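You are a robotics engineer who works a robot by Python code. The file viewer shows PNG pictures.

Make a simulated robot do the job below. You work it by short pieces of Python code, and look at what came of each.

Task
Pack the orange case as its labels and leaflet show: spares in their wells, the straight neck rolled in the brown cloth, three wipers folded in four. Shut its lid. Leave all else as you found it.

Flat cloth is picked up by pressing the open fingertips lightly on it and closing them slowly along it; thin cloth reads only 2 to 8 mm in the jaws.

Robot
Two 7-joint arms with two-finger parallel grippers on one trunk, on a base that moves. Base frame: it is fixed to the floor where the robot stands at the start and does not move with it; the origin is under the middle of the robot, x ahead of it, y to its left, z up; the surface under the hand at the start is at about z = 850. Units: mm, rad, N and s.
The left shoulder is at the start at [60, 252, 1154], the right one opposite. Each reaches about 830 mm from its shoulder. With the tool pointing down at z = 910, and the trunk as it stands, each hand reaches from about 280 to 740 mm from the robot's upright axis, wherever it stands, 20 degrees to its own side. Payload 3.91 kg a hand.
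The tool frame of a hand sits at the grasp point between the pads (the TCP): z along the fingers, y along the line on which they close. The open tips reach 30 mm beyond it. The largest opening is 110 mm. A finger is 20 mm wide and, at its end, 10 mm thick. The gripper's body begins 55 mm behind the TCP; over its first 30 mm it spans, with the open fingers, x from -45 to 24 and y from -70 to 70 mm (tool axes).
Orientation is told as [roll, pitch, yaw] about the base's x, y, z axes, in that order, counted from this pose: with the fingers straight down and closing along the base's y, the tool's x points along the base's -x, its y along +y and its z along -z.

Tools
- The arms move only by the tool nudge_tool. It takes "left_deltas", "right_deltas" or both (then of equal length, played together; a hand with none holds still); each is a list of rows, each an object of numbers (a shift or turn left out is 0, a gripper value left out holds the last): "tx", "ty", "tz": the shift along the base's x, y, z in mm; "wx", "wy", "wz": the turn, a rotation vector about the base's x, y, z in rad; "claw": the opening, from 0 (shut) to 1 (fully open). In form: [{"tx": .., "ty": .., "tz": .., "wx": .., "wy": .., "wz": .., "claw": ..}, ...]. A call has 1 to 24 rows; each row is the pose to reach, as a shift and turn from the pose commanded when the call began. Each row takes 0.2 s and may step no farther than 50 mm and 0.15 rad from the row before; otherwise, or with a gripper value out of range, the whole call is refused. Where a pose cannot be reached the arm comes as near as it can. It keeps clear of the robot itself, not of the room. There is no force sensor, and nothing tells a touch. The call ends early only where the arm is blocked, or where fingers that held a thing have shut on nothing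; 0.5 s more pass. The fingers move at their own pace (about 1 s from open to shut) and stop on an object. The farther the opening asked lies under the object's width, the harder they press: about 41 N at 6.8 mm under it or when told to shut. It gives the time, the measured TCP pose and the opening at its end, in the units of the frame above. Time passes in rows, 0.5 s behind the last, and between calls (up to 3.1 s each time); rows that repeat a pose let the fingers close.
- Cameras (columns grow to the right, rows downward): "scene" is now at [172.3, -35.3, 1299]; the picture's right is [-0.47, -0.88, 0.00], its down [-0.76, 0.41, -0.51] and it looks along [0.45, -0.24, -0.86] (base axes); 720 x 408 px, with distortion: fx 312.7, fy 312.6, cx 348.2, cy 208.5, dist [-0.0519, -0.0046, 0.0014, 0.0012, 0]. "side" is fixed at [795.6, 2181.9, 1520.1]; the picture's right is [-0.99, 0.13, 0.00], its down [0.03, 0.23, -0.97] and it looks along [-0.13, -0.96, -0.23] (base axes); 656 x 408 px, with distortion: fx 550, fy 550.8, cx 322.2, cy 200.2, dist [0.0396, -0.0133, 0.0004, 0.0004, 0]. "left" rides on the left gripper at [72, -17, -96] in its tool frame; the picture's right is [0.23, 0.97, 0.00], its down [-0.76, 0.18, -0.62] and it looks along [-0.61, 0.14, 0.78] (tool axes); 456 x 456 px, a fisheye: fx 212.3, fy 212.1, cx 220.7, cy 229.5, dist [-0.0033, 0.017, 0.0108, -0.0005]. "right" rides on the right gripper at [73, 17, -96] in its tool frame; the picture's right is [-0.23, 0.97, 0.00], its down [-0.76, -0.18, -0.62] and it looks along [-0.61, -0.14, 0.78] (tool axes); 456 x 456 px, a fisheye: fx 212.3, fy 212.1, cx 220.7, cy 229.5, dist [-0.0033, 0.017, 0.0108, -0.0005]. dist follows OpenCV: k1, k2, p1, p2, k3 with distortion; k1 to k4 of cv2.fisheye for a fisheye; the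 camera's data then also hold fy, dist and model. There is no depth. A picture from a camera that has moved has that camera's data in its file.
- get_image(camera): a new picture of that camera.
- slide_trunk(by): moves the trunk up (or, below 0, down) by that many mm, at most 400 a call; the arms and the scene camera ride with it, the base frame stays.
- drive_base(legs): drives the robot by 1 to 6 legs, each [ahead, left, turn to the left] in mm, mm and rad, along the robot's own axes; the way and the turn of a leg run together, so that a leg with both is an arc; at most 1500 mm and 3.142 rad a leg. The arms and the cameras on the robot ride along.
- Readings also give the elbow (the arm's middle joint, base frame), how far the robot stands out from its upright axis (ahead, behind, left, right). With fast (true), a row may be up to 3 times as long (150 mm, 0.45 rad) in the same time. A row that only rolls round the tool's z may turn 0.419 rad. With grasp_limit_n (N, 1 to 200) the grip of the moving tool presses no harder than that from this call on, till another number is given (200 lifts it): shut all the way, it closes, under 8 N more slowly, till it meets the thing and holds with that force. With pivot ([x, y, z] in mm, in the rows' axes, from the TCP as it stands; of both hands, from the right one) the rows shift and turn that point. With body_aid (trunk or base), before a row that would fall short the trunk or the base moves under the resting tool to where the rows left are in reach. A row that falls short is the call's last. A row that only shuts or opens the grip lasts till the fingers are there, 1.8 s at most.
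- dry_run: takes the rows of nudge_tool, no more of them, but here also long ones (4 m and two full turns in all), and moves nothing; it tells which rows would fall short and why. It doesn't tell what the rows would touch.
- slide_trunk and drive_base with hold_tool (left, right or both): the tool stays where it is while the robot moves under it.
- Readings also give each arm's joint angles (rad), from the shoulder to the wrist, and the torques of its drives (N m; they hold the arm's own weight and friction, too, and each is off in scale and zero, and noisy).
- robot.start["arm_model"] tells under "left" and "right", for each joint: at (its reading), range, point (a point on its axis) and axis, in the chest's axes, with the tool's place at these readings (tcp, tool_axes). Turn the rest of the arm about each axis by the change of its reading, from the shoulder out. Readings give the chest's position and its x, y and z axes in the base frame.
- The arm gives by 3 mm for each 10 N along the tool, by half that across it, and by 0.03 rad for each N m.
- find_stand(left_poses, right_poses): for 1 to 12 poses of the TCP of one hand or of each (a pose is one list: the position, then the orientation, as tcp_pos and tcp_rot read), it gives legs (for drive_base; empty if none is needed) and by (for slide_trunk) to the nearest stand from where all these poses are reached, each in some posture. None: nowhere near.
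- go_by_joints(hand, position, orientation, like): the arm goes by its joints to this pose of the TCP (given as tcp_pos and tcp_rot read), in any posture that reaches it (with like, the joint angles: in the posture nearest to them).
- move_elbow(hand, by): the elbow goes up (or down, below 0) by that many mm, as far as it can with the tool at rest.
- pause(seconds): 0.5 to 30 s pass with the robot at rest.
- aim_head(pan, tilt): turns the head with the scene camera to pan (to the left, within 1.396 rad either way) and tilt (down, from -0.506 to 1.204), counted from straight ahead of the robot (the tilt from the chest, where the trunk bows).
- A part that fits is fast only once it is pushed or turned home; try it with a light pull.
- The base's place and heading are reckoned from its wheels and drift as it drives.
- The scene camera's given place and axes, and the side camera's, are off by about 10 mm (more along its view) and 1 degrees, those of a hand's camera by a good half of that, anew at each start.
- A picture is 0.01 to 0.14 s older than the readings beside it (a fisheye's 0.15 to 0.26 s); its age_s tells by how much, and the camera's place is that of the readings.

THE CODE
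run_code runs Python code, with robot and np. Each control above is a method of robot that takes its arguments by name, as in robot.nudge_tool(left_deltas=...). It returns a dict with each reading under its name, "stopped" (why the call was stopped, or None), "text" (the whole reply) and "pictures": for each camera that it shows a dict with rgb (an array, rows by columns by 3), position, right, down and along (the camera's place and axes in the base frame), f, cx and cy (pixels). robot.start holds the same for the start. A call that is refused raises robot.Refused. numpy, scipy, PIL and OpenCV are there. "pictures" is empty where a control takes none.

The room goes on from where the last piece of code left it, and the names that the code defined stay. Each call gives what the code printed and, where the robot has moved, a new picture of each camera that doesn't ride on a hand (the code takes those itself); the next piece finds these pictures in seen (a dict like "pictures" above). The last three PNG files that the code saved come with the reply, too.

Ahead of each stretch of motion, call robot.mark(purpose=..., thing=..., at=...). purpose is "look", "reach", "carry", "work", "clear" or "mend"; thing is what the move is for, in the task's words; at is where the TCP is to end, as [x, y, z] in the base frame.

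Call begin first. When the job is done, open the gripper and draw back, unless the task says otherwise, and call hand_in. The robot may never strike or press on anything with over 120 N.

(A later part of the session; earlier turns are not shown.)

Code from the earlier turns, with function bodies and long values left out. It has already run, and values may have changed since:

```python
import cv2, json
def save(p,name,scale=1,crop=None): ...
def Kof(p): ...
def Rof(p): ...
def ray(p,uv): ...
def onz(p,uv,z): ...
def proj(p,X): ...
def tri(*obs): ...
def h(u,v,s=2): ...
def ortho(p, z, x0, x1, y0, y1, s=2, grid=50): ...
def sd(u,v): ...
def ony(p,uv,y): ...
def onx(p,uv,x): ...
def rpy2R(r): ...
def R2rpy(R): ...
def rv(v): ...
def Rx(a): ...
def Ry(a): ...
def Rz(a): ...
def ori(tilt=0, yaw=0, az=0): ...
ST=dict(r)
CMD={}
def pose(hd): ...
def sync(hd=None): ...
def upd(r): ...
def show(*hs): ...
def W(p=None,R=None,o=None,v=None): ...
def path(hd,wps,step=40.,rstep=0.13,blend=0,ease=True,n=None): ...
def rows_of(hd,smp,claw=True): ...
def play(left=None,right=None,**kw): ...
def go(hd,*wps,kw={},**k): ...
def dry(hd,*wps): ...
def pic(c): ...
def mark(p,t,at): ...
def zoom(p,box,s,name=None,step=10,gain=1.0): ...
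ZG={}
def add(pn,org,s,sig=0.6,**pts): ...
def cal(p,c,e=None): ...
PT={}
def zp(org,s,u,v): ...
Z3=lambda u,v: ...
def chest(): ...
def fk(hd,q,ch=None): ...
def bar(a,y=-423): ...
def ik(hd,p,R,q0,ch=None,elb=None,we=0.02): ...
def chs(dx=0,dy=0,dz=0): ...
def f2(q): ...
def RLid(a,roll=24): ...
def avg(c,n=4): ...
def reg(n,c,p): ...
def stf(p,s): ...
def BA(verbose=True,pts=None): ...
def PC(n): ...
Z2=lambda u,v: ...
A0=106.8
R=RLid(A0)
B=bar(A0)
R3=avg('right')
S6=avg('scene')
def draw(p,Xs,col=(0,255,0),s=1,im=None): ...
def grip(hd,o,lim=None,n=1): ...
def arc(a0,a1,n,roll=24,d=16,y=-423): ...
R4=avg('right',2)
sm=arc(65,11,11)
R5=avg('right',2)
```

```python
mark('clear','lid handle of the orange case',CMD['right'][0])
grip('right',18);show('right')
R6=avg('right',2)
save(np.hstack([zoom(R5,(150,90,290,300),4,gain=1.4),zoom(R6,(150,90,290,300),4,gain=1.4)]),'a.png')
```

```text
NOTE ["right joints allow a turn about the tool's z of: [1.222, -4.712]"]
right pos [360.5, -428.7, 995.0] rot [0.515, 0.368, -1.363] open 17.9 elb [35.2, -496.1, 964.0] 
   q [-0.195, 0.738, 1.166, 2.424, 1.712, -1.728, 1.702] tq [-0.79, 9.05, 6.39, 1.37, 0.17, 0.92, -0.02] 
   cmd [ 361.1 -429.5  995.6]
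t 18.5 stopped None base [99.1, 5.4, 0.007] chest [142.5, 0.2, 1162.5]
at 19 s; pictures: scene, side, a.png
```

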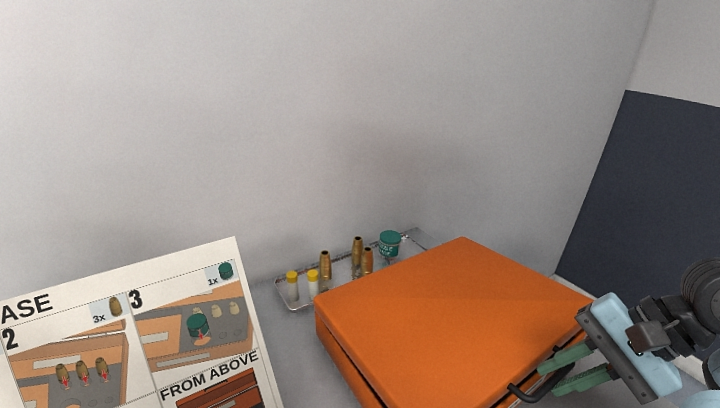

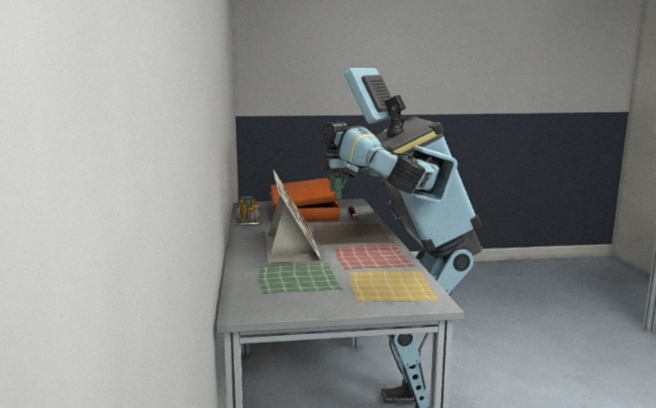

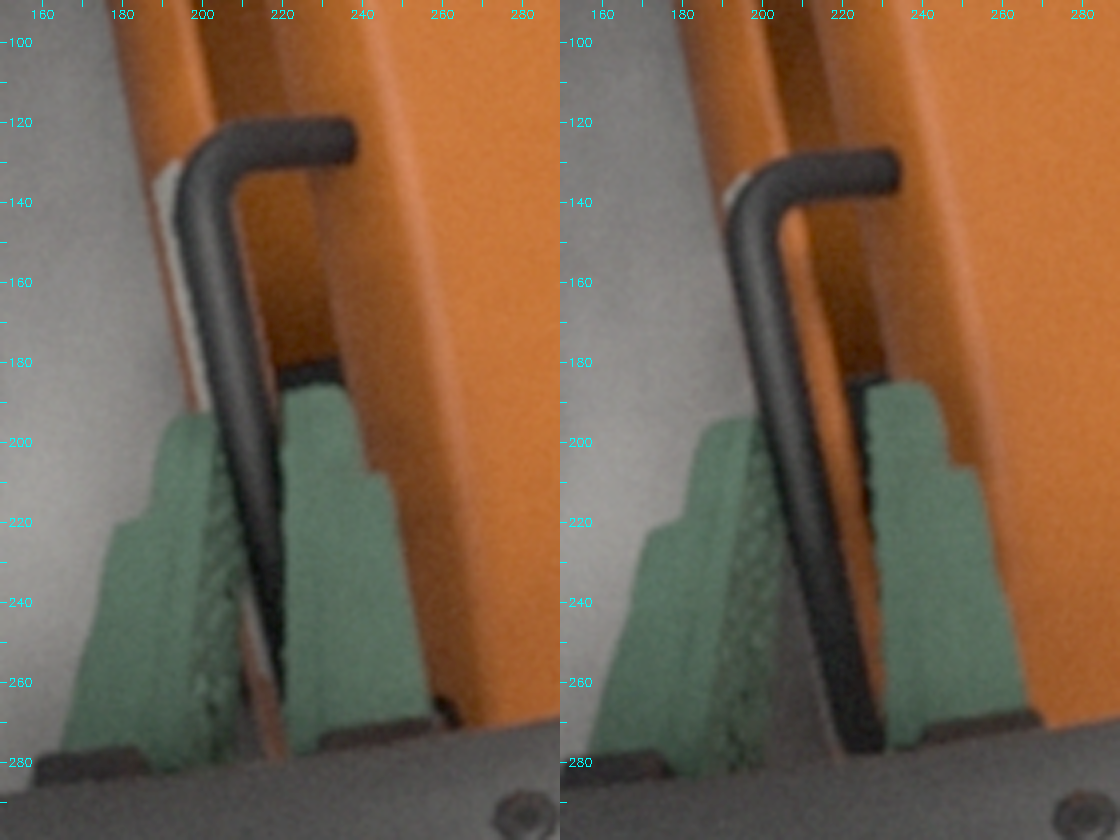

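```python
sm=[(p,R,18) for p,R,_ in arc(11,3.0,4)]
Rc=sm[-1][1];Pc=sm[-1][0]
mark('work','lid of the orange case',Pc)
play(right=sm);show('right')
R7=avg('right',2);S8=avg('scene',6)
save(R7,'r.png',2)
zoom(S8,(265,215,445,325),8,'a.png',gain=1.2)
```

```text
NOTE ["right joints allow a turn about the tool's z of: [1.396, -4.538]"]
right pos [357.1, -429.2, 951.0] rot [0.501, 0.373, -1.376] open 18.3 elb [15.8, -473.0, 950.2] 
   q [-0.236, 0.644, 1.073, 2.412, 1.599, -1.679, 1.599] tq [-3.87, 7.2, 4.94, 2.39, -0.05, -0.59, -0.03] 
   cmd [ 355.7 -429.5  949.6]
t 19.7 stopped None base [99.2, 5.3, 0.007] chest [142.9, 0.6, 1162.5]
at 20 s; pictures: scene, side, r.png, a.png
```

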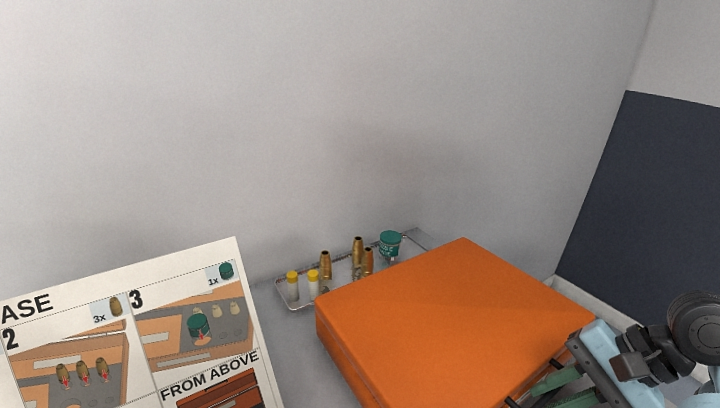

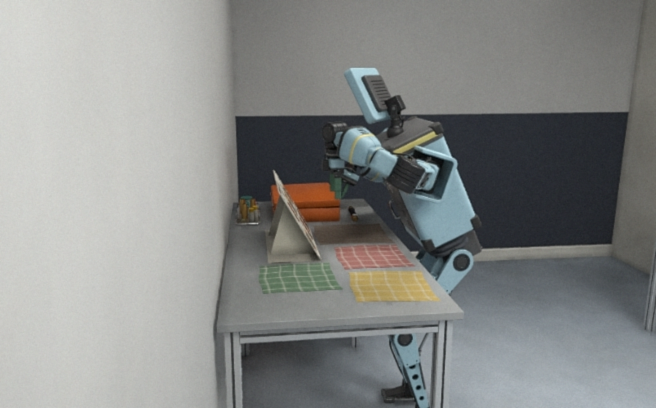

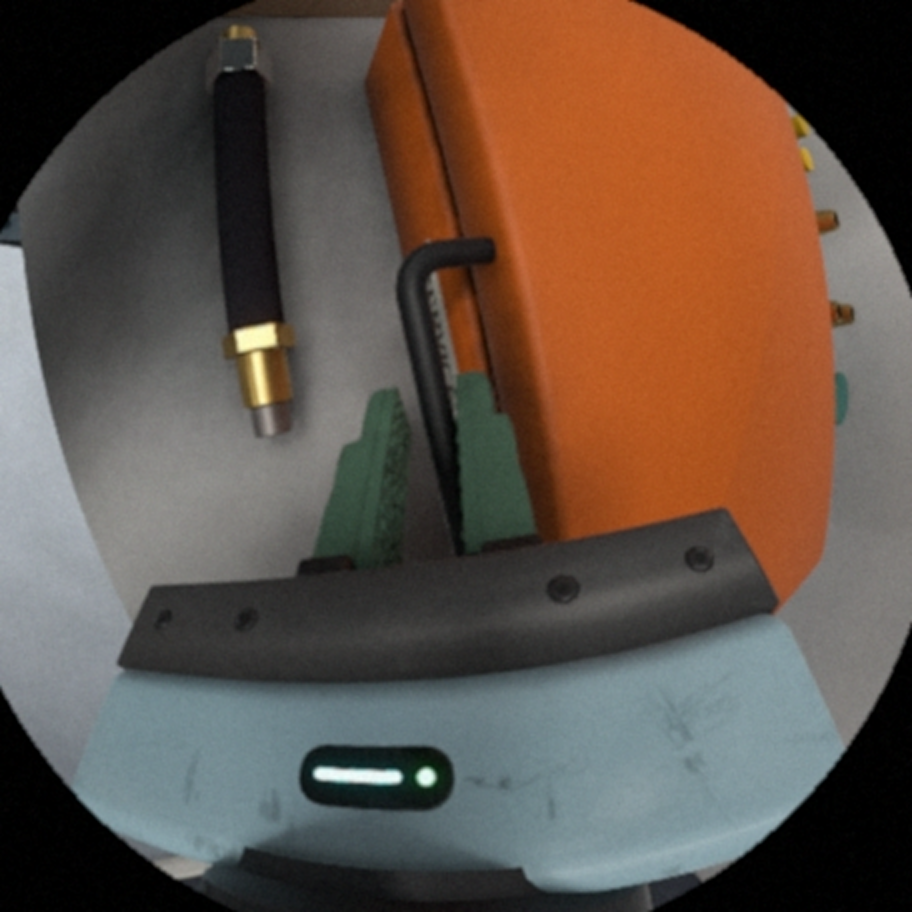

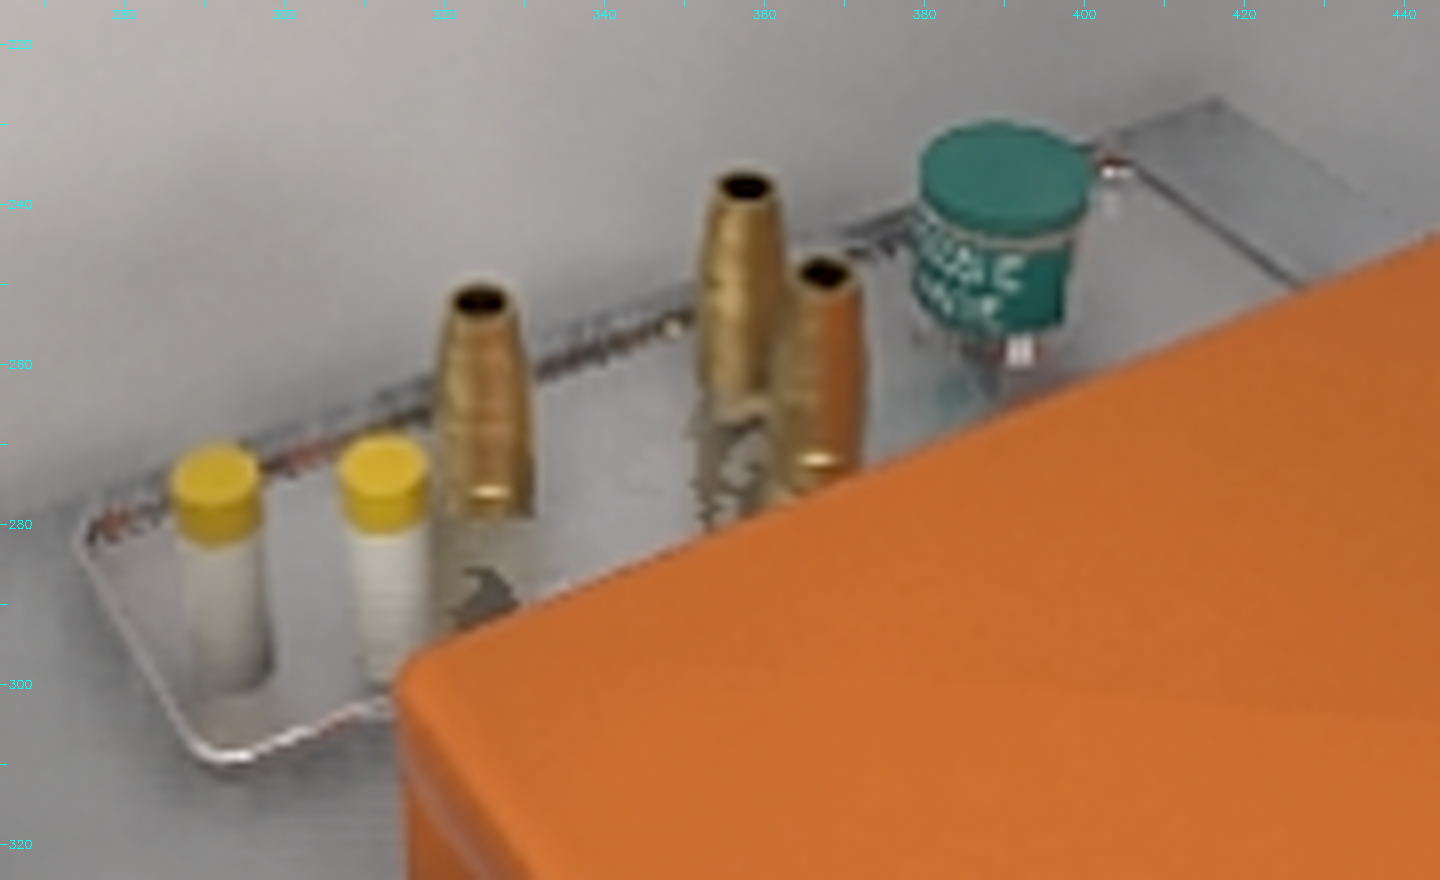

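```python
zoom(R4,(195,85,285,255),8,'a.png',gain=1.3)
zoom(R5,(350,50,425,220),8,'b.png',gain=1.3)
```

```text
at 20 s; pictures: a.png, b.png
```

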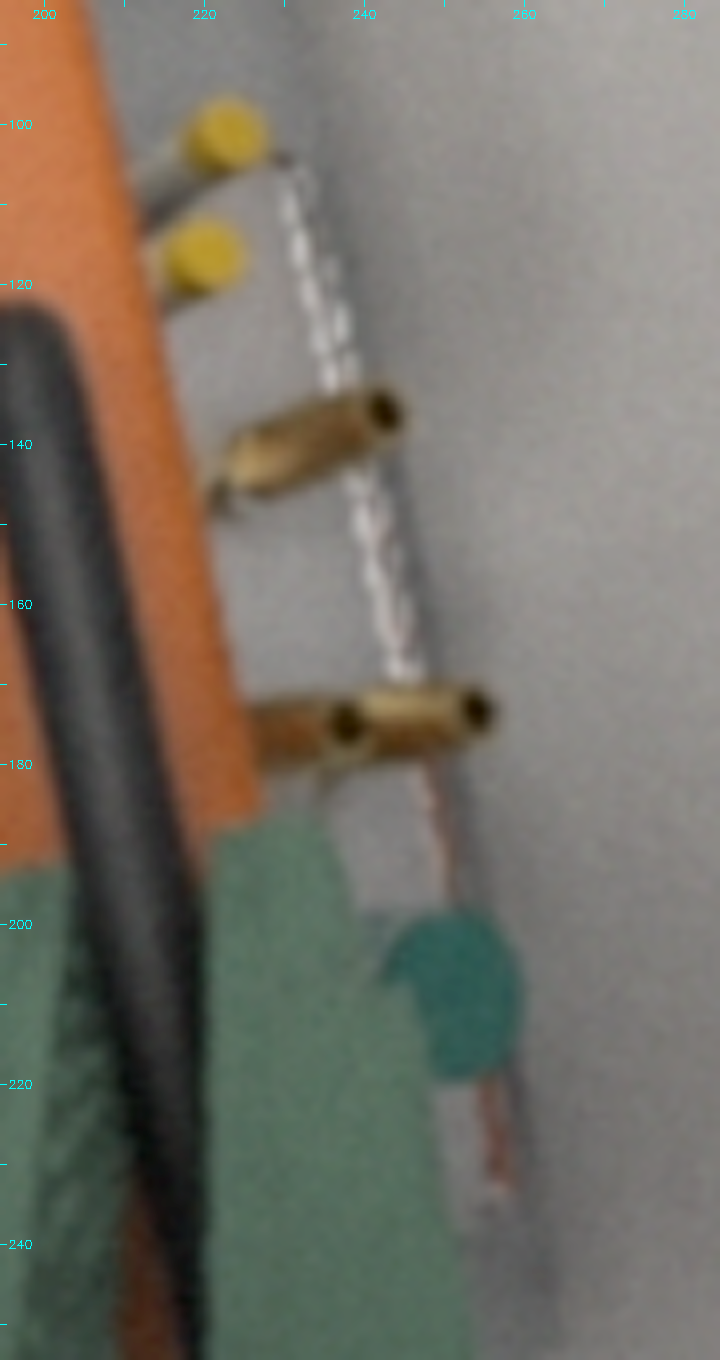

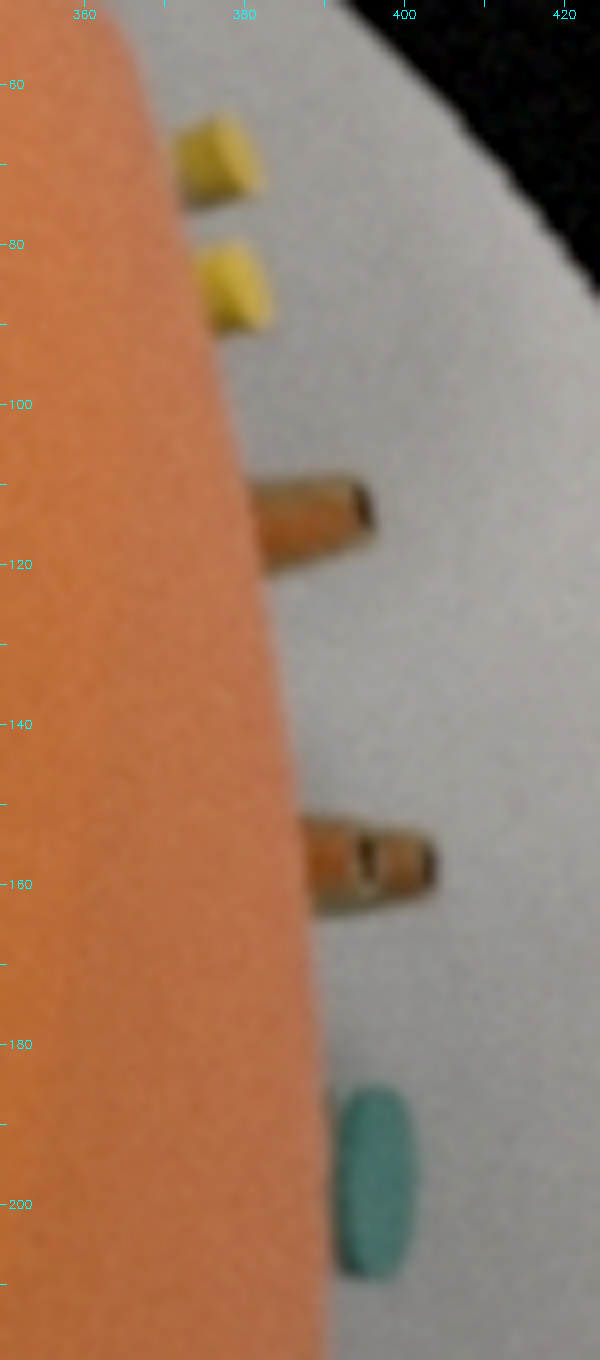

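```python
reg('R4','right',R4);reg('R5','right',R5);reg('S8','scene',S8)
add('R4',(195,85),8,vial=(232,134),vial2=(208,256),nA=(382,411),nB=(475,710),nC=(346,724),jar=(468,993))
add('R5',(350,50),8,vial=(241,155),vial2=(251,283),nA=(361,507),nB=(428,865),nC=(368,862),jar=(385,1180))
add('S8',(265,215),8,vial=(215,472),vial2=(383,462),nA=(480,301),nB=(745,186),nC=(824,272),jar=(1004,168))
add('R4',(0,0),2,1.0,wFL=(220,284),wNL=(193,289),wFR=(238,373),wNR=(212,378),n1=(271,446),n2=(286,496),n3=(301,540),big=(203,482),v1=(218,541),bFR=(205,203),lBR=(218,160))
add('S8',(0,0),1,0.7,lBR=(291,408)) if False else None
for k in('vial','vial2'):ZG[k]='vtop'
for k in('nA','nB','nC'):ZG[k]='ntop'
BA(pts='vial vial2 nA nB nC jar n1 n2 n3 big v1 v2'.split())
c8=PC('S8');Z8=lambda u,v: zp((265,215),8,u,v)
def width(p,u1,u2,X): 
    return np.linalg.norm(ray(p,u1)-ray(p,u2))*np.linalg.norm(np.array(X)-p['position'])
print('cap',width(c8,Z8(170,490),Z8(262,485),PT['vial']),'tube',width(c8,Z8(186,620),Z8(268,612),PT['vial']-[0,0,40]))
print('noz',width(c8,Z8(433,420),Z8(534,416),PT['nA']-[0,0,40]),'top',width(c8,Z8(447,301),Z8(516,301),PT['nA']))
print('jar cap',width(c8,Z8(919,170),Z8(1091,180),PT['jar']),'jar',width(c8,Z8(913,270),Z8(1072,285),PT['jar']-[0,0,30]))
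print('vial base',onx(c8,Z8(230,697),PT['vial'][0]-8),'cap low',onx(c8,Z8(219,547),PT['vial'][0]-10.5),'noz base',onx(c8,Z8(488,520),PT['nA'][0]-12),'jar base',onx(c8,Z8(995,336),PT['jar'][0]-19),'jar cap',onx(c8,Z8(1000,236),PT['jar'][0]-21))
c1=PC('R1');Z1=lambda u,v: zp((60,20),4,u,v)
print('wells',width(c1,Z1(492,529),Z1(567,529),PT['n1']),width(c1,Z1(263,385),Z1(316,385),PT['v1']),width(c1,Z1(369,347),Z1(516,347),PT['big']))
c7=cal(R7,'right');c5=PC('R5')
print('neck',tri((c7,h(272,436)),(PC('R0'),zp((80,40),4,471,108)),(PC('S0'),zp((270,0),4,955,775))),tri((c5,h(233,70)),(PC('R0'),zp((80,40),4,1024,86)),(PC('S0'),zp((270,0),4,494,960))))
```

```text
cost 61.26823142632544 {'S0': {'f1': [-0.2, -0.7], 'f2': [0.1, -0.0], 'f3': [-0.2, -0.7], 'f4': [-0.1, -0.5]}, 'S1': {'wFL': [-1.9, -0.1], 'wNL': [1.2, -0.7]}, 'S3': {'f1': [-0.1, -0.2], 'f2': [0.2, 0.0], 'f3': [-0.0, -0.7], 'f4': [0.2, -0.2]}, 'L0': {'gNL': [1.7, -0.3], 'yFR': [-0.2, 1.4], 'yFL': [-1.6, 0.1]}, 'R0': {'cFR': [-1.6, -1.2], 'f5': [-1.4, -1.4], 'f6': [-0.5, 2.0], 'f4': [-0.1, -1.7], 'f3': [1.2, 0.3]}, 'D0': {'rFR': [-1.7, -0.3]}}
scene [  0.2 -14.1   2.2] [ 0.   0.1 -0.7]
left [-1.5  3.7 10.5] [-0.3 -0.4  0.3]
right [ 1.7 -1.8 -0.6] [-0.1  0.4 -0.1]
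side [ 4.4 -0.3 -1.4] [ 0.  -0.2 -0.3]
{0: [-0.61, -0.96, 0.2], 1: [0.0, 0.0, -0.0]}
{'floor': 860.3, 'foam': 891.4, 'rim': 916.7, 'table': 854.4, 'ntop': 928.6, 'vtop': 928.2}
{'vial': [796.0, -223.5, 928.2], 'vial2': [777.3, -263.4, 928.3], 'nA': [826.5, -316.7, 928.5], 'nB': [838.5, -414.4, 928.6], 'nC': [789.2, -411.1, 928.6], 'jar': [822.9, -502.3, 915.9], 'n1': [540.7, -457.7, 891.3], 'n2': [540.5, -512.2, 891.5], 'n3': [540.6, -567.1, 891.7], 'big': [458.0, -470.2, 891.0], 'v1': [453.2, -534.2, 891.6], 'v2': [453.2, -580.5, 891.4]}
cap 23.721100246545998 tube 21.802858889803957
noz 29.680596394971882 top 19.739191857155813
jar cap 54.945846089855486 jar 51.796590626374794
vial base [ 788.  -218.3  857.2] cap low [ 785.5 -218.7  912.7] noz base [ 814.5 -311.3  858.8] jar base [ 803.9 -490.8  864.6] jar cap [ 801.9 -487.3  906.5]
wells 30.501098080523896 21.40590967685943 55.94422401405677
neck (array([ 310.6, -417.4,  869.3]), array([0.7, 0.6, 0.1])) (array([ 327.6, -197.1,  872.1]), array([1.8, 1. , 1. ]))
at 20 s; pictures: none, as the robot has not moved
```

```python
def hand_pts(hd,p,R,o):
    pts=[]
    def box(xr,yr,zr,n=4):
        g=np.stack(np.meshgrid(np.linspace(*xr,n),np.linspace(*yr,n),np.linspace(*zr,n)),-1).reshape(-1,3);pts.append(g)
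    for s in(1,-1):
        box((-10,10),(s*o/2,s*(o/2+10)),(8,30));box((-10,10),(s*o/2,s*(o/2+17)),(-55,8),5)
    box((-45,24),(-70,70),(-85,-55),6);box((-45,28),(-75,75),(-125,-85),6)
    s=1 if hd=='right' else -1
    al=np.array([-.61,-.14*s,.78]);ri=np.array([-.23*s,.97,0]);dn=np.array([-.76,-.18*s,-.62]);c=np.array([73,17*s,-96])
    pts.append(np.array([c+a*al+b*ri+d*dn for a in(3,-18,-40) for b in(-22,0,22) for d in(-22,0,22)]))
    return np.vstack(pts)@R.T+p
def dbox(P,lo,hi):
    d=np.maximum(np.array(lo)-P,P-np.array(hi));return (np.linalg.norm(np.maximum(d,0),axis=1)+np.minimum(d.max(1),0)).min()
def dcyl(P,c,r,top):
    d=np.c_[np.hypot(P[:,0]-c[0],P[:,1]-c[1])-r,P[:,2]-top];return (np.linalg.norm(np.maximum(d,0),axis=1)+np.minimum(d.max(1),0)).min()
RAD=dict(vial=11,vial2=11,nA=13.5,nB=13.5,nC=13.5,jar=26.5)
# name: (tilt, yaw, height of the grip point, opening)
PLAN=dict(vial2=(18,20,912,40),vial=(22,8,912,44),nA=(24,0,897,48),nC=(17,-10,897,48),nB=(26,-10,897,48),jar=(28,-18,902,74))
def grasp(k):
    t,y,z,o=PLAN[k];R=ori(t,y,y);g=np.array([PT[k][0],PT[k][1],z]);return g-R[:,2]*17,R,o
left=list(PLAN)
for k in PLAN:
    p,R,o=grasp(k);H=hand_pts('right',p,R,o);left.remove(k)
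    q,e,pts=ik('right',p,R,[-.4,2.3,1.,.9,2.3,-1.2,.2])
    print(k,p,'lid',round(dbox(H,[396,-622,854],[696,-225,952]),1),'others',{j:round(dcyl(H,PT[j],RAD[j],PT[j][2]),1) for j in left if dcyl(H,PT[j],RAD[j],PT[j][2])<25},f2(q),round(e,1),pts[3])
    print('    ',dry('right',W(Pc-Rc[:,2]*45,Rc),W([500,-400,1080],ori(20,-40,0)),W(p+[-20,0,110],R),W(p,R)))
```

```text
vial2 [ 772.4 -265.1  928.2] lid 23.5 others {'vial': np.float64(6.7), 'nA': np.float64(23.2)} [-0.96, 2.55, 1.11, 1.22, 1.76, -0.97, 0.24] 0.0 [ 449.5 -416.1 1189.4]
     every row is in reach
vial [ 789.7 -224.4  927.8] lid 15.1 others {} [-1.13, 2.55, 1.41, 1.29, 1.39, -1.08, 0.62] 13.7 [ 452.9 -413.9 1149.5]
     right hand would fall short: row 4 (row 4: joint 1, 2 at its end (1 is at the shoulder); short by 56.0 mm and 0.0 rad; another posture of the arm reaches the last pose; with body_aid the robot looks for a place from which the rows are in reach)
nA [ 819.6 -316.7  912.5] lid 5.6 others {} [-1.13, 2.55, 1.32, 1.03, 1.5, -0.98, 0.5] 2.7 [ 452.6 -414.3 1146.9]
     every row is in reach
nC [ 784.3 -410.2  913.3] lid 10.6 others {} [-0.88, 2.54, 0.73, 1.0, 2.04, -0.87, 0.41] 0.0 [ 442.2 -424.5 1205. ]
     every row is in reach
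nB [ 831.2 -413.1  912.3] lid 0.7 others {'jar': np.float64(21.8)} [-1.06, 2.55, 1.06, 0.82, 1.76, -0.85, 0.42] 0.0 [ 451.2 -416.8 1161.6]
     every row is in reach
jar [ 815.3 -499.8  917. ] lid 0.5 others {} [-0.96, 2.5, 0.74, 0.78, 2.04, -0.73, 0.37] 0.0 [ 439.4 -434.2 1180.2]
     every row is in reach
at 20 s; pictures: scene, side
```

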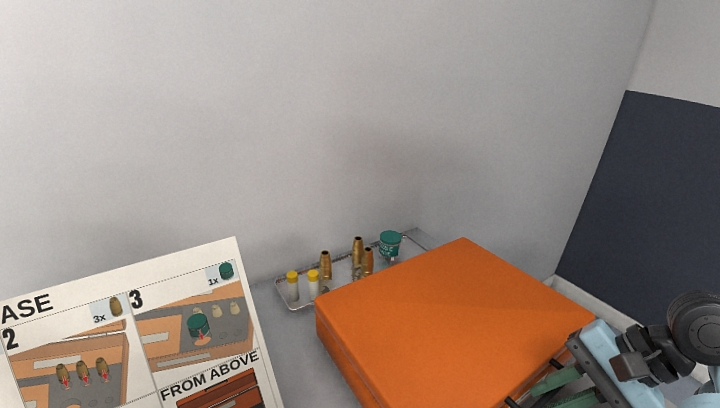

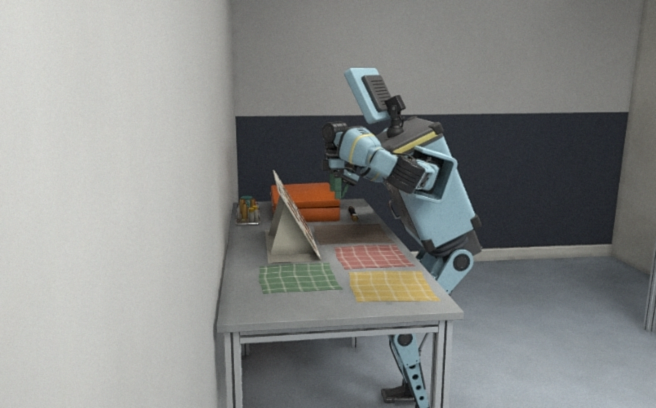

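```python
def clear_of(k,t,y,z,o,left):
    R=ori(t,y,y);p=np.array([PT[k][0],PT[k][1],z])-R[:,2]*17;H=hand_pts('right',p,R,o)
    return p,R,dbox(H,[396,-622,854],[696,-225,952]),888-H[:,0].max(),min([dcyl(H,PT[j],RAD[j],PT[j][2]) for j in left]+[99])
left=list(PLAN);sh=fk('right',ST['right_joint angles'])[2][1]
for k in PLAN:
    left.remove(k);out=[]
    for t in range(10,36,3):
        for y in range(-50,56,7):
            p,R,a,b,c=clear_of(k,t,y,PLAN[k][2],PLAN[k][3],left)
            w=p-R[:,2]*190;d=np.linalg.norm(w-sh)
            if d<622: out.append((min(a,b,c*2.0,25),t,y,a,b,c,d,p,R))
    out.sort(key=lambda x:(-round(x[0]),x[1]));n=0;print(k)
    for s,t,y,a,b,c,d,p,R in out:
        q,e,pts=ik('right',p,R,[-.6,2.3,1.,.9,2.0,-1.2,.2])
        if e<.1 and q[0]>-1.05:
            print('   t',t,'yaw',y,'lid %.0f wall %.0f oth %.0f d %.0f'%(a,b,c,d),f2(q));n+=1
            if n>=4:break
```

```text
vial2
   t 16 yaw 34 lid 24 wall 52 oth 14 d 572 [-1.04, 2.55, 1.24, 1.13, 1.79, -1.08, -0.1]
   t 16 yaw 27 lid 26 wall 58 oth 11 d 568 [-1.03, 2.55, 1.23, 1.16, 1.75, -1.07, 0.06]
   t 19 yaw 34 lid 21 wall 56 oth 13 d 565 [-0.94, 2.55, 1.05, 1.19, 1.92, -0.93, -0.11]
   t 19 yaw 27 lid 21 wall 62 oth 10 d 560 [-0.94, 2.55, 1.05, 1.22, 1.86, -0.92, 0.06]
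vial
   t 28 yaw 41 lid 4 wall 42 oth 38 d 566 [-1.04, 2.55, 1.2, 1.18, 1.88, -0.83, -0.23]
   t 28 yaw 20 lid 2 wall 62 oth 45 d 547 [-1.03, 2.55, 1.2, 1.29, 1.55, -0.84, 0.41]
   t 28 yaw 27 lid 2 wall 55 oth 44 d 552 [-1.01, 2.55, 1.17, 1.26, 1.68, -0.8, 0.2]
   t 28 yaw 34 lid 2 wall 48 oth 42 d 558 [-1.02, 2.55, 1.17, 1.23, 1.79, -0.8, -0.02]
nA
   t 28 yaw -1 lid -5 wall 46 oth 28 d 577 [-1.04, 2.55, 1.12, 1.1, 1.54, -0.83, 0.61]
   t 28 yaw 6 lid -5 wall 43 oth 22 d 579 [-1.01, 2.55, 1.05, 1.09, 1.68, -0.77, 0.42]
   t 28 yaw 13 lid -5 wall 39 oth 21 d 582 [-1.0, 2.55, 1.01, 1.06, 1.83, -0.73, 0.2]
   t 28 yaw 20 lid -5 wall 32 oth 21 d 587 [-1.02, 2.54, 1.04, 1.02, 1.92, -0.74, -0.02]
nC
   t 10 yaw -1 lid 24 wall 66 oth 30 d 616 [-1.05, 2.55, 1.09, 0.77, 1.91, -1.15, 0.14]
   t 10 yaw 6 lid 24 wall 60 oth 26 d 617 [-1.05, 2.55, 1.09, 0.76, 1.95, -1.15, -0.01]
   t 13 yaw -29 lid 19 wall 41 oth 19 d 606 [-1.01, 2.55, 1.03, 0.87, 1.8, -1.12, 0.75]
   t 13 yaw -22 lid 19 wall 47 oth 22 d 605 [-0.99, 2.54, 0.97, 0.88, 1.88, -1.07, 0.61]
nB
   t 28 yaw -15 lid 1 wall 26 oth 22 d 604 [-1.03, 2.55, 0.99, 0.88, 1.7, -0.81, 0.6]
   t 28 yaw -8 lid -2 wall 30 oth 22 d 605 [-1.02, 2.53, 0.97, 0.88, 1.81, -0.77, 0.42]
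   t 28 yaw -1 lid -4 wall 34 oth 21 d 607 [-1.02, 2.52, 0.98, 0.86, 1.9, -0.76, 0.21]
   t 31 yaw -22 lid -4 wall 22 oth 22 d 597 [-1.01, 2.55, 0.97, 0.95, 1.55, -0.8, 0.87]
jar
   t 28 yaw -36 lid 9 wall 19 oth 99 d 619 [-1.0, 2.55, 0.84, 0.74, 1.79, -0.86, 0.82]
   t 31 yaw -43 lid 7 wall 16 oth 99 d 615 [-1.02, 2.55, 0.89, 0.78, 1.61, -0.89, 1.05]
   t 34 yaw -43 lid 5 wall 20 oth 99 d 608 [-0.97, 2.55, 0.79, 0.85, 1.58, -0.83, 1.16]
   t 31 yaw -36 lid 1 wall 23 oth 99 d 610 [-0.97, 2.53, 0.79, 0.83, 1.71, -0.8, 0.93]
at 20 s; pictures: none, as the robot has not moved
```

```python
left=list(PLAN)
for k in PLAN:
    left.remove(k);out=[]
    for t in range(8,36,2):
        for y in range(-50,56,5):
            p,R,a,b,c=clear_of(k,t,y,PLAN[k][2]+(3 if k!='vial' and k!='vial2' else 0),PLAN[k][3],left)
            w=p-R[:,2]*190;d=np.linalg.norm(w-sh)
            if d<626: out.append((min(a,b,c*2.0,22),t,y,a,b,c,d,p,R))
    out.sort(key=lambda x:(-round(x[0]),abs(x[2]),x[6]));n=0;print(k)
    for s,t,y,a,b,c,d,p,R in out:
        q,e,pts=ik('right',p,R,[1.9,.5,-1.,.9,2.0,-1.2,.2])
        if e<.1:
            print('   t',t,'yaw',y,'lid %.0f wall %.0f oth %.0f d %.0f'%(a,b,c,d),f2(q),pts[3]);n+=1
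            if n>=3:break
pw=Pc-Rc[:,2]*45+[0,0,15]
qa,e,_=ik('right',pw,Rc,ST['right_joint angles'])
Rh=ori(14,25,25);ph=np.array([750,-275,1010.])
qp,e,pts=ik('right',ph,Rh,[1.9,.5,-1.,1.1,2.0,-1.2,.2]);print(f2(qa),f2(qp))
for t in np.linspace(0,1,9):
    P,Q,pts,_=fk('right',qa+(qp-qa)*t);print(P,Q[:,2].round(2).tolist(),pts[3],pts[5])
```

```text
vial2
   t 8 yaw 25 lid 37 wall 50 oth 11 d 592 [1.91, 0.51, -1.49, 0.99, 1.47, -1.41, 0.04] [ 464.2 -388.9 1126. ]
   t 18 yaw 30 lid 22 wall 58 oth 12 d 565 [1.85, 0.64, -1.42, 1.19, 1.43, -1.26, 0.01] [ 442.5 -426.5 1113. ]
   t 16 yaw 30 lid 24 wall 55 oth 12 d 570 [1.86, 0.62, -1.43, 1.15, 1.44, -1.29, 0.0] [ 447.  -419.8 1115.8]
vial
   t 18 yaw 0 lid 24 wall 71 oth 46 d 574 [1.89, 0.49, -1.49, 1.12, 1.27, -1.3, 0.66] [ 466.9 -381.2 1119.4]
   t 16 yaw 0 lid 28 wall 69 oth 45 d 580 [1.9, 0.47, -1.5, 1.08, 1.31, -1.32, 0.63] [ 469.9 -374.5 1122.3]
   t 14 yaw 0 lid 32 wall 66 oth 45 d 587 [1.91, 0.44, -1.51, 1.03, 1.35, -1.34, 0.6] [ 473.  -367.2 1124.8]
nA
   t 14 yaw 0 lid 26 wall 35 oth 37 d 621 [1.9, 0.44, -1.5, 0.71, 1.42, -1.27, 0.27] [ 472.6 -367.4 1121.9]
   t 16 yaw -5 lid 22 wall 32 oth 38 d 614 [1.89, 0.47, -1.5, 0.79, 1.38, -1.25, 0.42] [ 468.7 -377.  1120.5]
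   t 16 yaw 5 lid 22 wall 32 oth 35 d 615 [1.89, 0.48, -1.49, 0.78, 1.42, -1.24, 0.21] [ 467.2 -380.3 1119.2]
nC
   t 12 yaw 0 lid 24 wall 70 oth 29 d 609 [1.87, 0.67, -1.46, 0.84, 1.44, -1.32, 0.18] [ 438.8 -433.8 1119.9]
   t 10 yaw 0 lid 27 wall 67 oth 29 d 616 [1.89, 0.63, -1.47, 0.77, 1.45, -1.35, 0.14] [ 445.3 -423.8 1121.9]
   t 8 yaw 0 lid 31 wall 64 oth 29 d 622 [1.9, 0.59, -1.48, 0.69, 1.47, -1.38, 0.1] [ 452.3 -412.2 1123.7]
nB
   t 22 yaw -15 lid 15 wall 17 oth 21 d 623 [1.88, 0.56, -1.49, 0.69, 1.33, -1.14, 0.43] [ 456.2 -403.6 1117.9]
   t 22 yaw 0 lid 14 wall 35 oth 20 d 625 [1.87, 0.58, -1.45, 0.66, 1.43, -1.12, 0.09] [ 453.2 -408.6 1115.6]
   t 22 yaw -5 lid 14 wall 29 oth 21 d 623 [1.87, 0.58, -1.46, 0.68, 1.39, -1.12, 0.21] [ 453.5 -408.2 1116.3]
jar
   t 26 yaw -35 lid 13 wall 18 oth 99 d 624 [1.88, 0.65, -1.5, 0.68, 1.22, -1.13, 0.72] [ 441.9 -428.9 1119.5]
   t 28 yaw -40 lid 13 wall 16 oth 99 d 621 [1.88, 0.65, -1.51, 0.72, 1.15, -1.14, 0.86] [ 441.4 -429.4 1118.1]
   t 30 yaw -45 lid 13 wall 14 oth 99 d 619 [1.87, 0.64, -1.52, 0.73, 1.09, -1.15, 0.99] [ 442.7 -427.  1116.9]
[-0.24, 0.71, 1.27, 2.39, 1.77, -1.8, 1.65] [1.98, 0.68, -1.4, 1.27, 1.47, -1.47, 0.15]
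[ 337.7 -447.8 1001.5] [0.4, 0.41, -0.82] [  21.6 -490.3  966.5] [ 261.7 -525.1 1157.5]
[ 403.3 -421.8  979.9] [0.4, 0.59, -0.7] [  85.1 -486.   928.5] [ 327.8 -534.  1113.2]
[ 471.5 -379.   968.7] [0.33, 0.72, -0.61] [ 156.1 -479.7  910.1] [ 408.2 -515.4 1084.7]
[ 534.1 -324.5  967. ] [0.23, 0.78, -0.58] [ 228.4 -471.9  912.2] [ 489.7 -473.2 1076.6]
[ 586.  -268.5  969.9] [0.13, 0.78, -0.61] [ 296.1 -463.3  933.9] [ 560.7 -416.7 1085.9]
[ 628.2 -224.   972.1] [0.07, 0.71, -0.7] [ 354.1 -454.9  972.6] [ 615.6 -358.6 1105.5]
[ 666.9 -204.4  973.4] [0.06, 0.57, -0.82] [ 398.7 -447.3 1024.7] [ 655.7 -312.1 1129.4]
[ 707.8 -219.9  981.3] [0.12, 0.36, -0.93] [ 427.2 -441.5 1086. ] [ 685.7 -288.5 1157.1]
[ 750. -275. 1010.] [0.22, 0.1, -0.97] [ 438.2 -437.8 1152.2] [ 708.4 -294.4 1194.3]
at 20 s; pictures: none, as the robot has not moved
```

```python
PLAN=dict(vial2=(12,25,912,40),vial=(12,0,912,44),nA=(17,0,900,48),nC=(14,0,900,48),nB=(23,-8,900,48),jar=(27,-33,905,74))
def sim(hd,smp,q=None):
    q=np.array(ST[hd+'_joint angles']) if q is None else q;out=[]
    for p,R,o in smp:
        q,e,pts=ik(hd,p,R,q);out.append((q,e,pts))
    return out
def jpath(hd,qa,qb,n=9,verbose=True):
    A=fk(hd,qa)[0];B=fk(hd,qb)[0];u=(B-A)/np.linalg.norm(B-A);dev=0;lo=1e9
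    for t in np.linspace(0,1,n):
        P,Q,pts,_=fk(hd,qa+(qb-qa)*t);d=np.linalg.norm(np.cross(P-A,u));dev=max(dev,d);lo=min(lo,P[2])
        if verbose: print(P,Q[:,2].round(2).tolist(),pts[3],round(d))
    return dev,lo
p,R,o=grasp('vial2');ph=p+[-10,-4,100];Rh=R
qp,e,pts=ik('right',ph,Rh,[1.9,.6,-1.4,1.1,1.5,-1.3,.1])
for pm,Rm in (([470,-410,1080],ori(15,-35,10)),([520,-400,1090],ori(14,-25,10))):
    sm=path('right',[W(Pc-Rc[:,2]*42,Rc,v=25),W([375,-445,1045],ori(27,-75,35),30),W(pm,Rm,40)],blend=.6)
    s=sim('right',sm);print(len(sm),f2(s[-1][0]),s[-1][2][3]);print(jpath('right',s[-1][0],qp))
```

```text
11 [-0.23, 1.55, 1.07, 2.26, 1.69, -1.66, 1.29] [ 183.2 -584.8 1159.4]
[ 470. -410. 1080.] [0.25, 0.04, -0.97] [ 183.2 -584.8 1159.4] 0
[ 486.  -448.7 1057.9] [0.26, 0.15, -0.95] [ 170.9 -583.7 1120.8] 47
[ 509.5 -464.2 1023.2] [0.27, 0.28, -0.92] [ 180.5 -576.2 1078.3] 85
[ 545.2 -451.9  986.2] [0.25, 0.4, -0.88] [ 212.1 -562.  1042. ] 110
[ 590.4 -414.3  958.4] [0.2, 0.49, -0.85] [ 261.  -541.3 1021.5] 118
[ 638.2 -361.9  946.8] [0.14, 0.51, -0.85] [ 319.4 -514.9 1023.3] 109
[ 683.1 -310.3  953.2] [0.1, 0.45, -0.89] [ 377.  -484.1 1050.1] 89
[ 724.4 -275.5  978.3] [0.11, 0.31, -0.94] [ 423.9 -450.3 1100. ] 57
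[ 764.1 -268.8 1028.6] [0.19, 0.09, -0.98] [ 452.  -415.  1167.5] 0
(np.float64(117.69591980767875), np.float64(946.805676566376))
12 [-0.27, 1.74, 1.03, 2.1, 1.72, -1.56, 1.11] [ 224.8 -575.4 1205.1]
[ 520. -400. 1090.] [0.24, 0.04, -0.97] [ 224.8 -575.4 1205.1] 0
[ 521.9 -464.4 1073.2] [0.26, 0.1, -0.96] [ 192.6 -583.6 1170.4] 62
[ 528.3 -499.7 1036.1] [0.27, 0.21, -0.94] [ 184.5 -583.3 1123.6] 110
[ 550.5 -498.9  990.6] [0.27, 0.33, -0.91] [ 203.2 -573.9 1077.4] 143
[ 589.4 -464.1  953.2] [0.23, 0.43, -0.87] [ 246.  -555.4 1044.4] 155
[ 637.2 -406.6  935.9] [0.17, 0.47, -0.86] [ 304.3 -528.6 1034.8] 143
[ 684.2 -343.7  942.7] [0.12, 0.44, -0.89] [ 366.1 -495.1 1053.4] 110
[ 726.3 -293.4  972.7] [0.11, 0.31, -0.94] [ 419.  -456.6 1099.6] 64
[ 764.1 -268.8 1028.6] [0.19, 0.09, -0.98] [ 452.  -415.  1167.5] 0
(np.float64(155.22171551836522), np.float64(935.9305475371548))
at 20 s; pictures: none, as the robot has not moved
```

```python
pv,Rv,_=grasp('vial');pb,Rb,_=grasp('nB')
for mid in ([[380,-400,1035],[520,-270,1050]],[[370,-380,1030],[450,-250,1040]],[[370,-380,1030],[480,-200,1040]],[[400,-420,1035],[560,-330,1040]]):
    wps=[W(Pc-Rc[:,2]*42,Rc,v=25),W(mid[0],ori(22,-70,35),30),W(mid[1],ori(14,-25,20),40),W(ph,Rh)]
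    sm=path('right',wps,blend=.6,step=48,rstep=.145)
    s=sim('right',sm);print(len(sm),[f2(x[0][:3]) for x in s[::3]],f2(s[-1][0]),'elb minz',min(x[2][3][2] for x in s))
    print(robot.dry_run(right_deltas=rows_of('right',sm+[(pv,Rv,40),(pb,Rb,40)]))['text'])
```

```text
17 [[-0.24, 0.65, 1.12], [-0.23, 0.95, 1.18], [-0.43, 1.49, 1.17], [-0.52, 1.95, 1.16], [-0.67, 2.21, 1.18], [-0.84, 2.5, 1.25]] [-0.92, 2.55, 1.37, 1.14, 1.74, -1.36, 0.09] elb minz 953.2403705847346
right hand would fall short: row 18, 19 (row 18: joint 2 at its end (1 is at the shoulder); short by 95.0 mm and 0.367 rad; another posture of the arm reaches the last pose; with body_aid the robot looks for a place from which the rows are in reach)
18 [[-0.24, 0.65, 1.12], [-0.74, 1.01, 1.47], [-1.13, 1.46, 1.86], [-1.13, 1.87, 1.88], [-1.13, 2.09, 1.79], [-1.12, 2.35, 1.75]] [-1.11, 2.54, 1.73, 1.14, 1.5, -1.53, 0.1] elb minz 953.1663961952152
right hand would fall short: row 4, 5, 6, 7, 8, 9, 10, 11, 19, 20 (row 4: joint 4 at its end (1 is at the shoulder); short by 12.0 mm and 0.052 rad; another posture of the arm reaches the last pose; with body_aid the robot looks for a place from which the rows are in reach)
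17 [[-0.24, 0.65, 1.12], [-0.81, 1.04, 1.52], [-1.13, 1.6, 1.86], [-1.11, 2.1, 1.83], [-1.13, 2.24, 1.77], [-1.12, 2.48, 1.74]] [-1.11, 2.54, 1.74, 1.14, 1.49, -1.53, 0.1] elb minz 953.2557978352763
right hand would fall short: row 4, 5, 6, 7, 8, 9, 10, 11, 18, 19 (row 4: joint 4 at its end (1 is at the shoulder); short by 18.0 mm and 0.07 rad; another posture of the arm reaches the last pose; with body_aid the robot looks for a place from which the rows are in reach)
17 [[-0.24, 0.65, 1.12], [-0.2, 0.98, 1.15], [-0.23, 1.47, 0.95], [-0.38, 1.92, 0.93], [-0.57, 2.23, 1.0], [-0.77, 2.52, 1.11]] [-0.92, 2.55, 1.37, 1.14, 1.74, -1.36, 0.09] elb minz 953.2403705847346
right hand would fall short: row 18, 19 (row 18: joint 2 at its end (1 is at the shoulder); short by 95.0 mm and 0.367 rad; another posture of the arm reaches the last pose; with body_aid the robot looks for a place from which the rows are in reach)
at 20 s; pictures: scene, side
```

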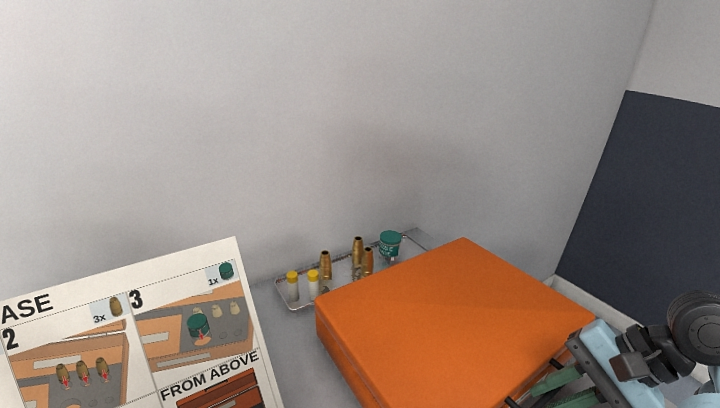

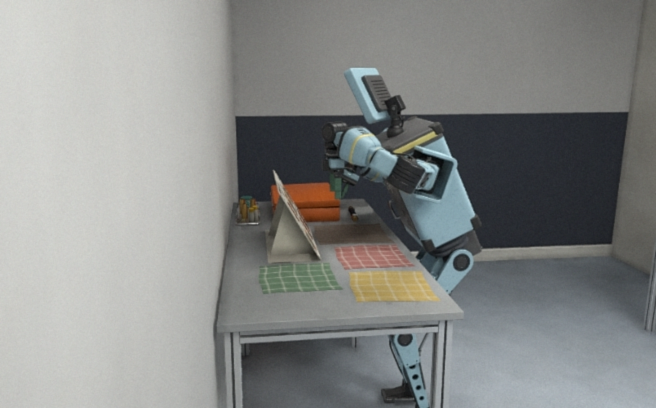

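```python
pm,Rm=np.array([470,-410,1090.]),ori(15,-35,10)
sm=path('right',[W(Pc-Rc[:,2]*42,Rc,v=25),W([375,-445,1045],ori(27,-75,35),30),W(pm,Rm,40)],blend=.6)
s=sim('right',sm);qa=s[-1][0];print(f2(qa))
for pB in ([560,-380,1090],[600,-350,1090],[640,-330,1090],[680,-310,1090],[680,-310,1130]):
  for q1 in (1.7,2.1,2.5):
    qb,e,pts=ik('right',np.array(pB,float),ori(12,0,15),[q1,1.1,-1.3+(2.1-q1),1.7,1.7,-1.5,.5])
    print(pB,f2(qb),pts[3],np.round(jpath('right',qa,qb,verbose=False)))
```

```text
[-0.22, 1.56, 1.09, 2.25, 1.71, -1.68, 1.29]
[560, -380, 1090] [1.8, 1.22, -0.93, 1.97, 1.58, -1.82, 0.71] [ 297.5 -556.2 1143.7] [  34. 1065.]
[560, -380, 1090] [2.13, 1.27, -1.33, 1.97, 1.65, -1.69, 0.7] [ 284.7 -561.  1176.3] [  27. 1065.]
[560, -380, 1090] [2.49, 1.28, -1.75, 1.97, 1.72, -1.58, 0.69] [ 274.3 -561.3 1206.7] [  30. 1062.]
[600, -350, 1090] [1.85, 1.07, -0.99, 1.85, 1.52, -1.83, 0.74] [ 342.5 -531.7 1142.4] [  50. 1051.]
[600, -350, 1090] [2.14, 1.13, -1.36, 1.85, 1.62, -1.68, 0.74] [ 328.4 -539.2 1182. ] [  42. 1052.]
[600, -350, 1090] [2.45, 1.13, -1.76, 1.85, 1.72, -1.54, 0.72] [ 316.3 -539.4 1221.9] [  43. 1049.]
[640, -330, 1090] [1.9, 0.95, -1.05, 1.71, 1.46, -1.82, 0.71] [ 376.7 -506.3 1145.3] [  68. 1037.]
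[640, -330, 1090] [2.14, 1.0, -1.39, 1.71, 1.59, -1.67, 0.72] [ 363.5 -515.1 1187. ] [  57. 1038.]
[640, -330, 1090] [2.42, 1.0, -1.76, 1.71, 1.72, -1.51, 0.7] [ 351.4 -515.  1230.7] [  56. 1035.]
[680, -310, 1090] [1.94, 0.82, -1.1, 1.54, 1.42, -1.8, 0.67] [ 407.1 -477.3 1151.3] [  87. 1022.]
[680, -310, 1090] [2.15, 0.87, -1.41, 1.54, 1.57, -1.65, 0.68] [ 395.5 -486.3 1192.1] [  75. 1023.]
[680, -310, 1090] [2.38, 0.87, -1.75, 1.54, 1.73, -1.49, 0.67] [ 384.5 -485.9 1235.6] [  71. 1020.]
[680, -310, 1130] [2.02, 0.79, -1.09, 1.49, 1.45, -1.87, 0.65] [ 413.3 -469.7 1171.9] [  88. 1036.]
[680, -310, 1130] [2.22, 0.84, -1.4, 1.49, 1.6, -1.72, 0.66] [ 399.1 -479.  1210.1] [  78. 1035.]
[680, -310, 1130] [2.44, 0.84, -1.73, 1.49, 1.76, -1.56, 0.64] [ 385.1 -479.2 1251.7] [  78. 1032.]
at 20 s; pictures: none, as the robot has not moved
```

```python
mark('clear','lid handle of the orange case',pm)
ok=play(right=sm);show('right')
pB=np.array([590,-355,1090.]);RB=ori(12,0,15)
qb,e,pts=ik('right',pB,RB,[2.1,1.15,-1.3,1.8,1.7,-1.6,.7]);print(f2(qb),jpath('right',np.array(ST['right_joint angles']),qb,verbose=False))
mark('reach','spares: yellow-capped tube',grasp('vial2')[0])
if ok:
    r=upd(robot.go_by_joints(hand='right',position=pB.tolist(),orientation=R2rpy(RB).tolist(),like=qb.tolist()));sync('right');show('right')
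    print(dry('right',W(ph,Rh),W(*grasp('vial2')[:2]),*[W(*grasp(k)[:2]) for k in list(PLAN)[1:]]))
R8=avg('right',2);save(R8,'r.png',2)
```

```text
NOTE ["right joints allow a turn about the tool's z of: [1.571, -4.189]"]
right pos [470.7, -409.7, 1089.9] rot [0.187, -0.183, -0.627] open 38.6 elb [186.9, -584.8, 1163.9] 
   q [-0.255, 1.566, 1.126, 2.244, 1.712, -1.681, 1.295] tq [5.39, 9.49, 7.61, -1.44, -0.07, 0.24, -0.09] 
   cmd [ 470. -410. 1090.]
t 22.3 stopped None base [99.1, 5.3, 0.007] chest [142.8, 0.2, 1161.9]
[2.12, 1.15, -1.33, 1.89, 1.62, -1.69, 0.74] (np.float64(40.06401341644585), np.float64(1053.986243542103))
right pos [590.8, -355.4, 1090.1] rot [0.058, -0.204, -0.009] open 38.6 elb [323.0, -544.0, 1170.9] 
   q [2.072, 1.148, -1.265, 1.881, 1.611, -1.716, 0.74] tq [12.37, -0.41, 8.12, -0.84, 0.0, 0.17, -0.1] 
   cmd [ 590.8 -355.4 1090.1]
t 27.9 stopped None base [99.2, 5.3, 0.007] chest [142.8, 0.1, 1161.1]
every row is in reach
at 28 s; pictures: scene, side, r.png
```

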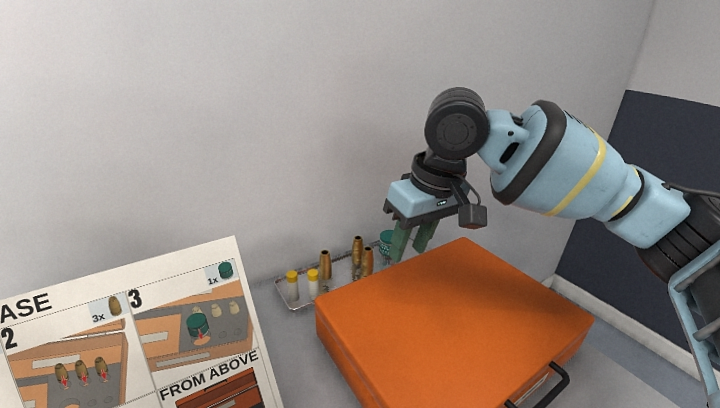

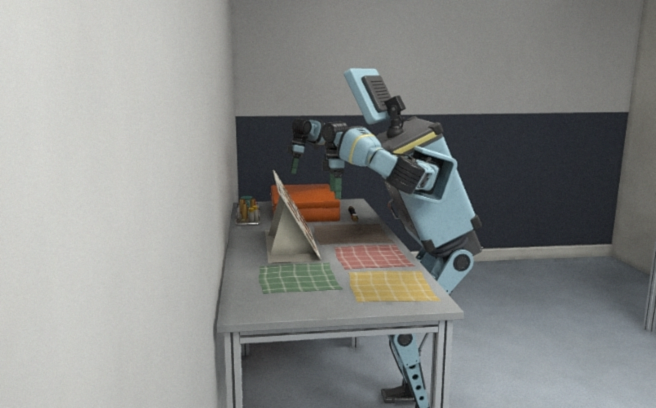

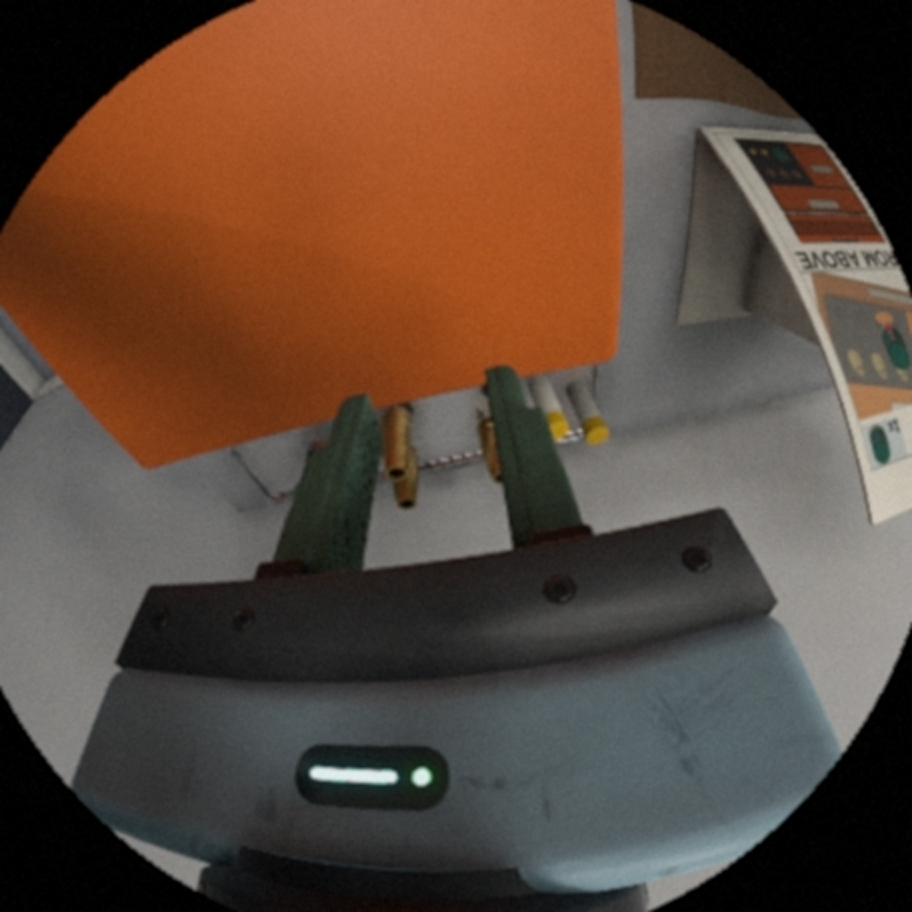

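```python
_play=play
def play(left=None,right=None,**kw):
    S={k:list(v) for k,v in (('left',left),('right',right)) if v}
    n=max(len(v) for v in S.values())
    for v in S.values(): v+= [v[-1]]*(n-len(v))
    for i in range(0,n,24):
        a={k+'_deltas':rows_of(k,v[i:i+24]) for k,v in S.items()}
        r=upd(robot.nudge_tool(**a,**kw))
        for k,v in S.items(): CMD[k]=list(v[i:i+24][-1])
        extra=[l for l in r['text'].split('\n') if not any(l.startswith(s) for s in ('clock','left_','right_','trunk travel','robot x','stands out','chest','head pan')) and 'allow a turn' not in l]
        if extra: print('NOTE',extra)
        if r['stopped'] or any('short' in l for l in extra):
            print('STOPPED',r['stopped']); sync(); return False
    return True
p,R,o=grasp('vial2')
go('right',W(p+[-25,-10,100],R,o),W(p+[0,0,58],R,v=25),blend=.5);show('right')
R9=avg('right',3);c=cal(R9,'right')
im=draw(c,[PT[k] for k in PLAN],(255,0,0))
zoom(im,(20,100,360,330),4,'a.png',gain=1.2)
```

```text
right pos [773.0, -264.3, 986.3] rot [-0.003, -0.206, 0.437] open 38.6 elb [457.1, -404.9, 1137.8] 
   q [1.937, 0.564, -1.36, 1.094, 1.417, -1.489, 0.079] tq [19.36, 0.55, 8.01, 1.23, -0.15, 0.25, -0.06] 
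   cmd [ 774.1 -264.8  986.6]
t 29.9 stopped None base [99.1, 5.3, 0.007] chest [142.7, 0.2, 1161.8]
at 30 s; pictures: scene, side, a.png
```

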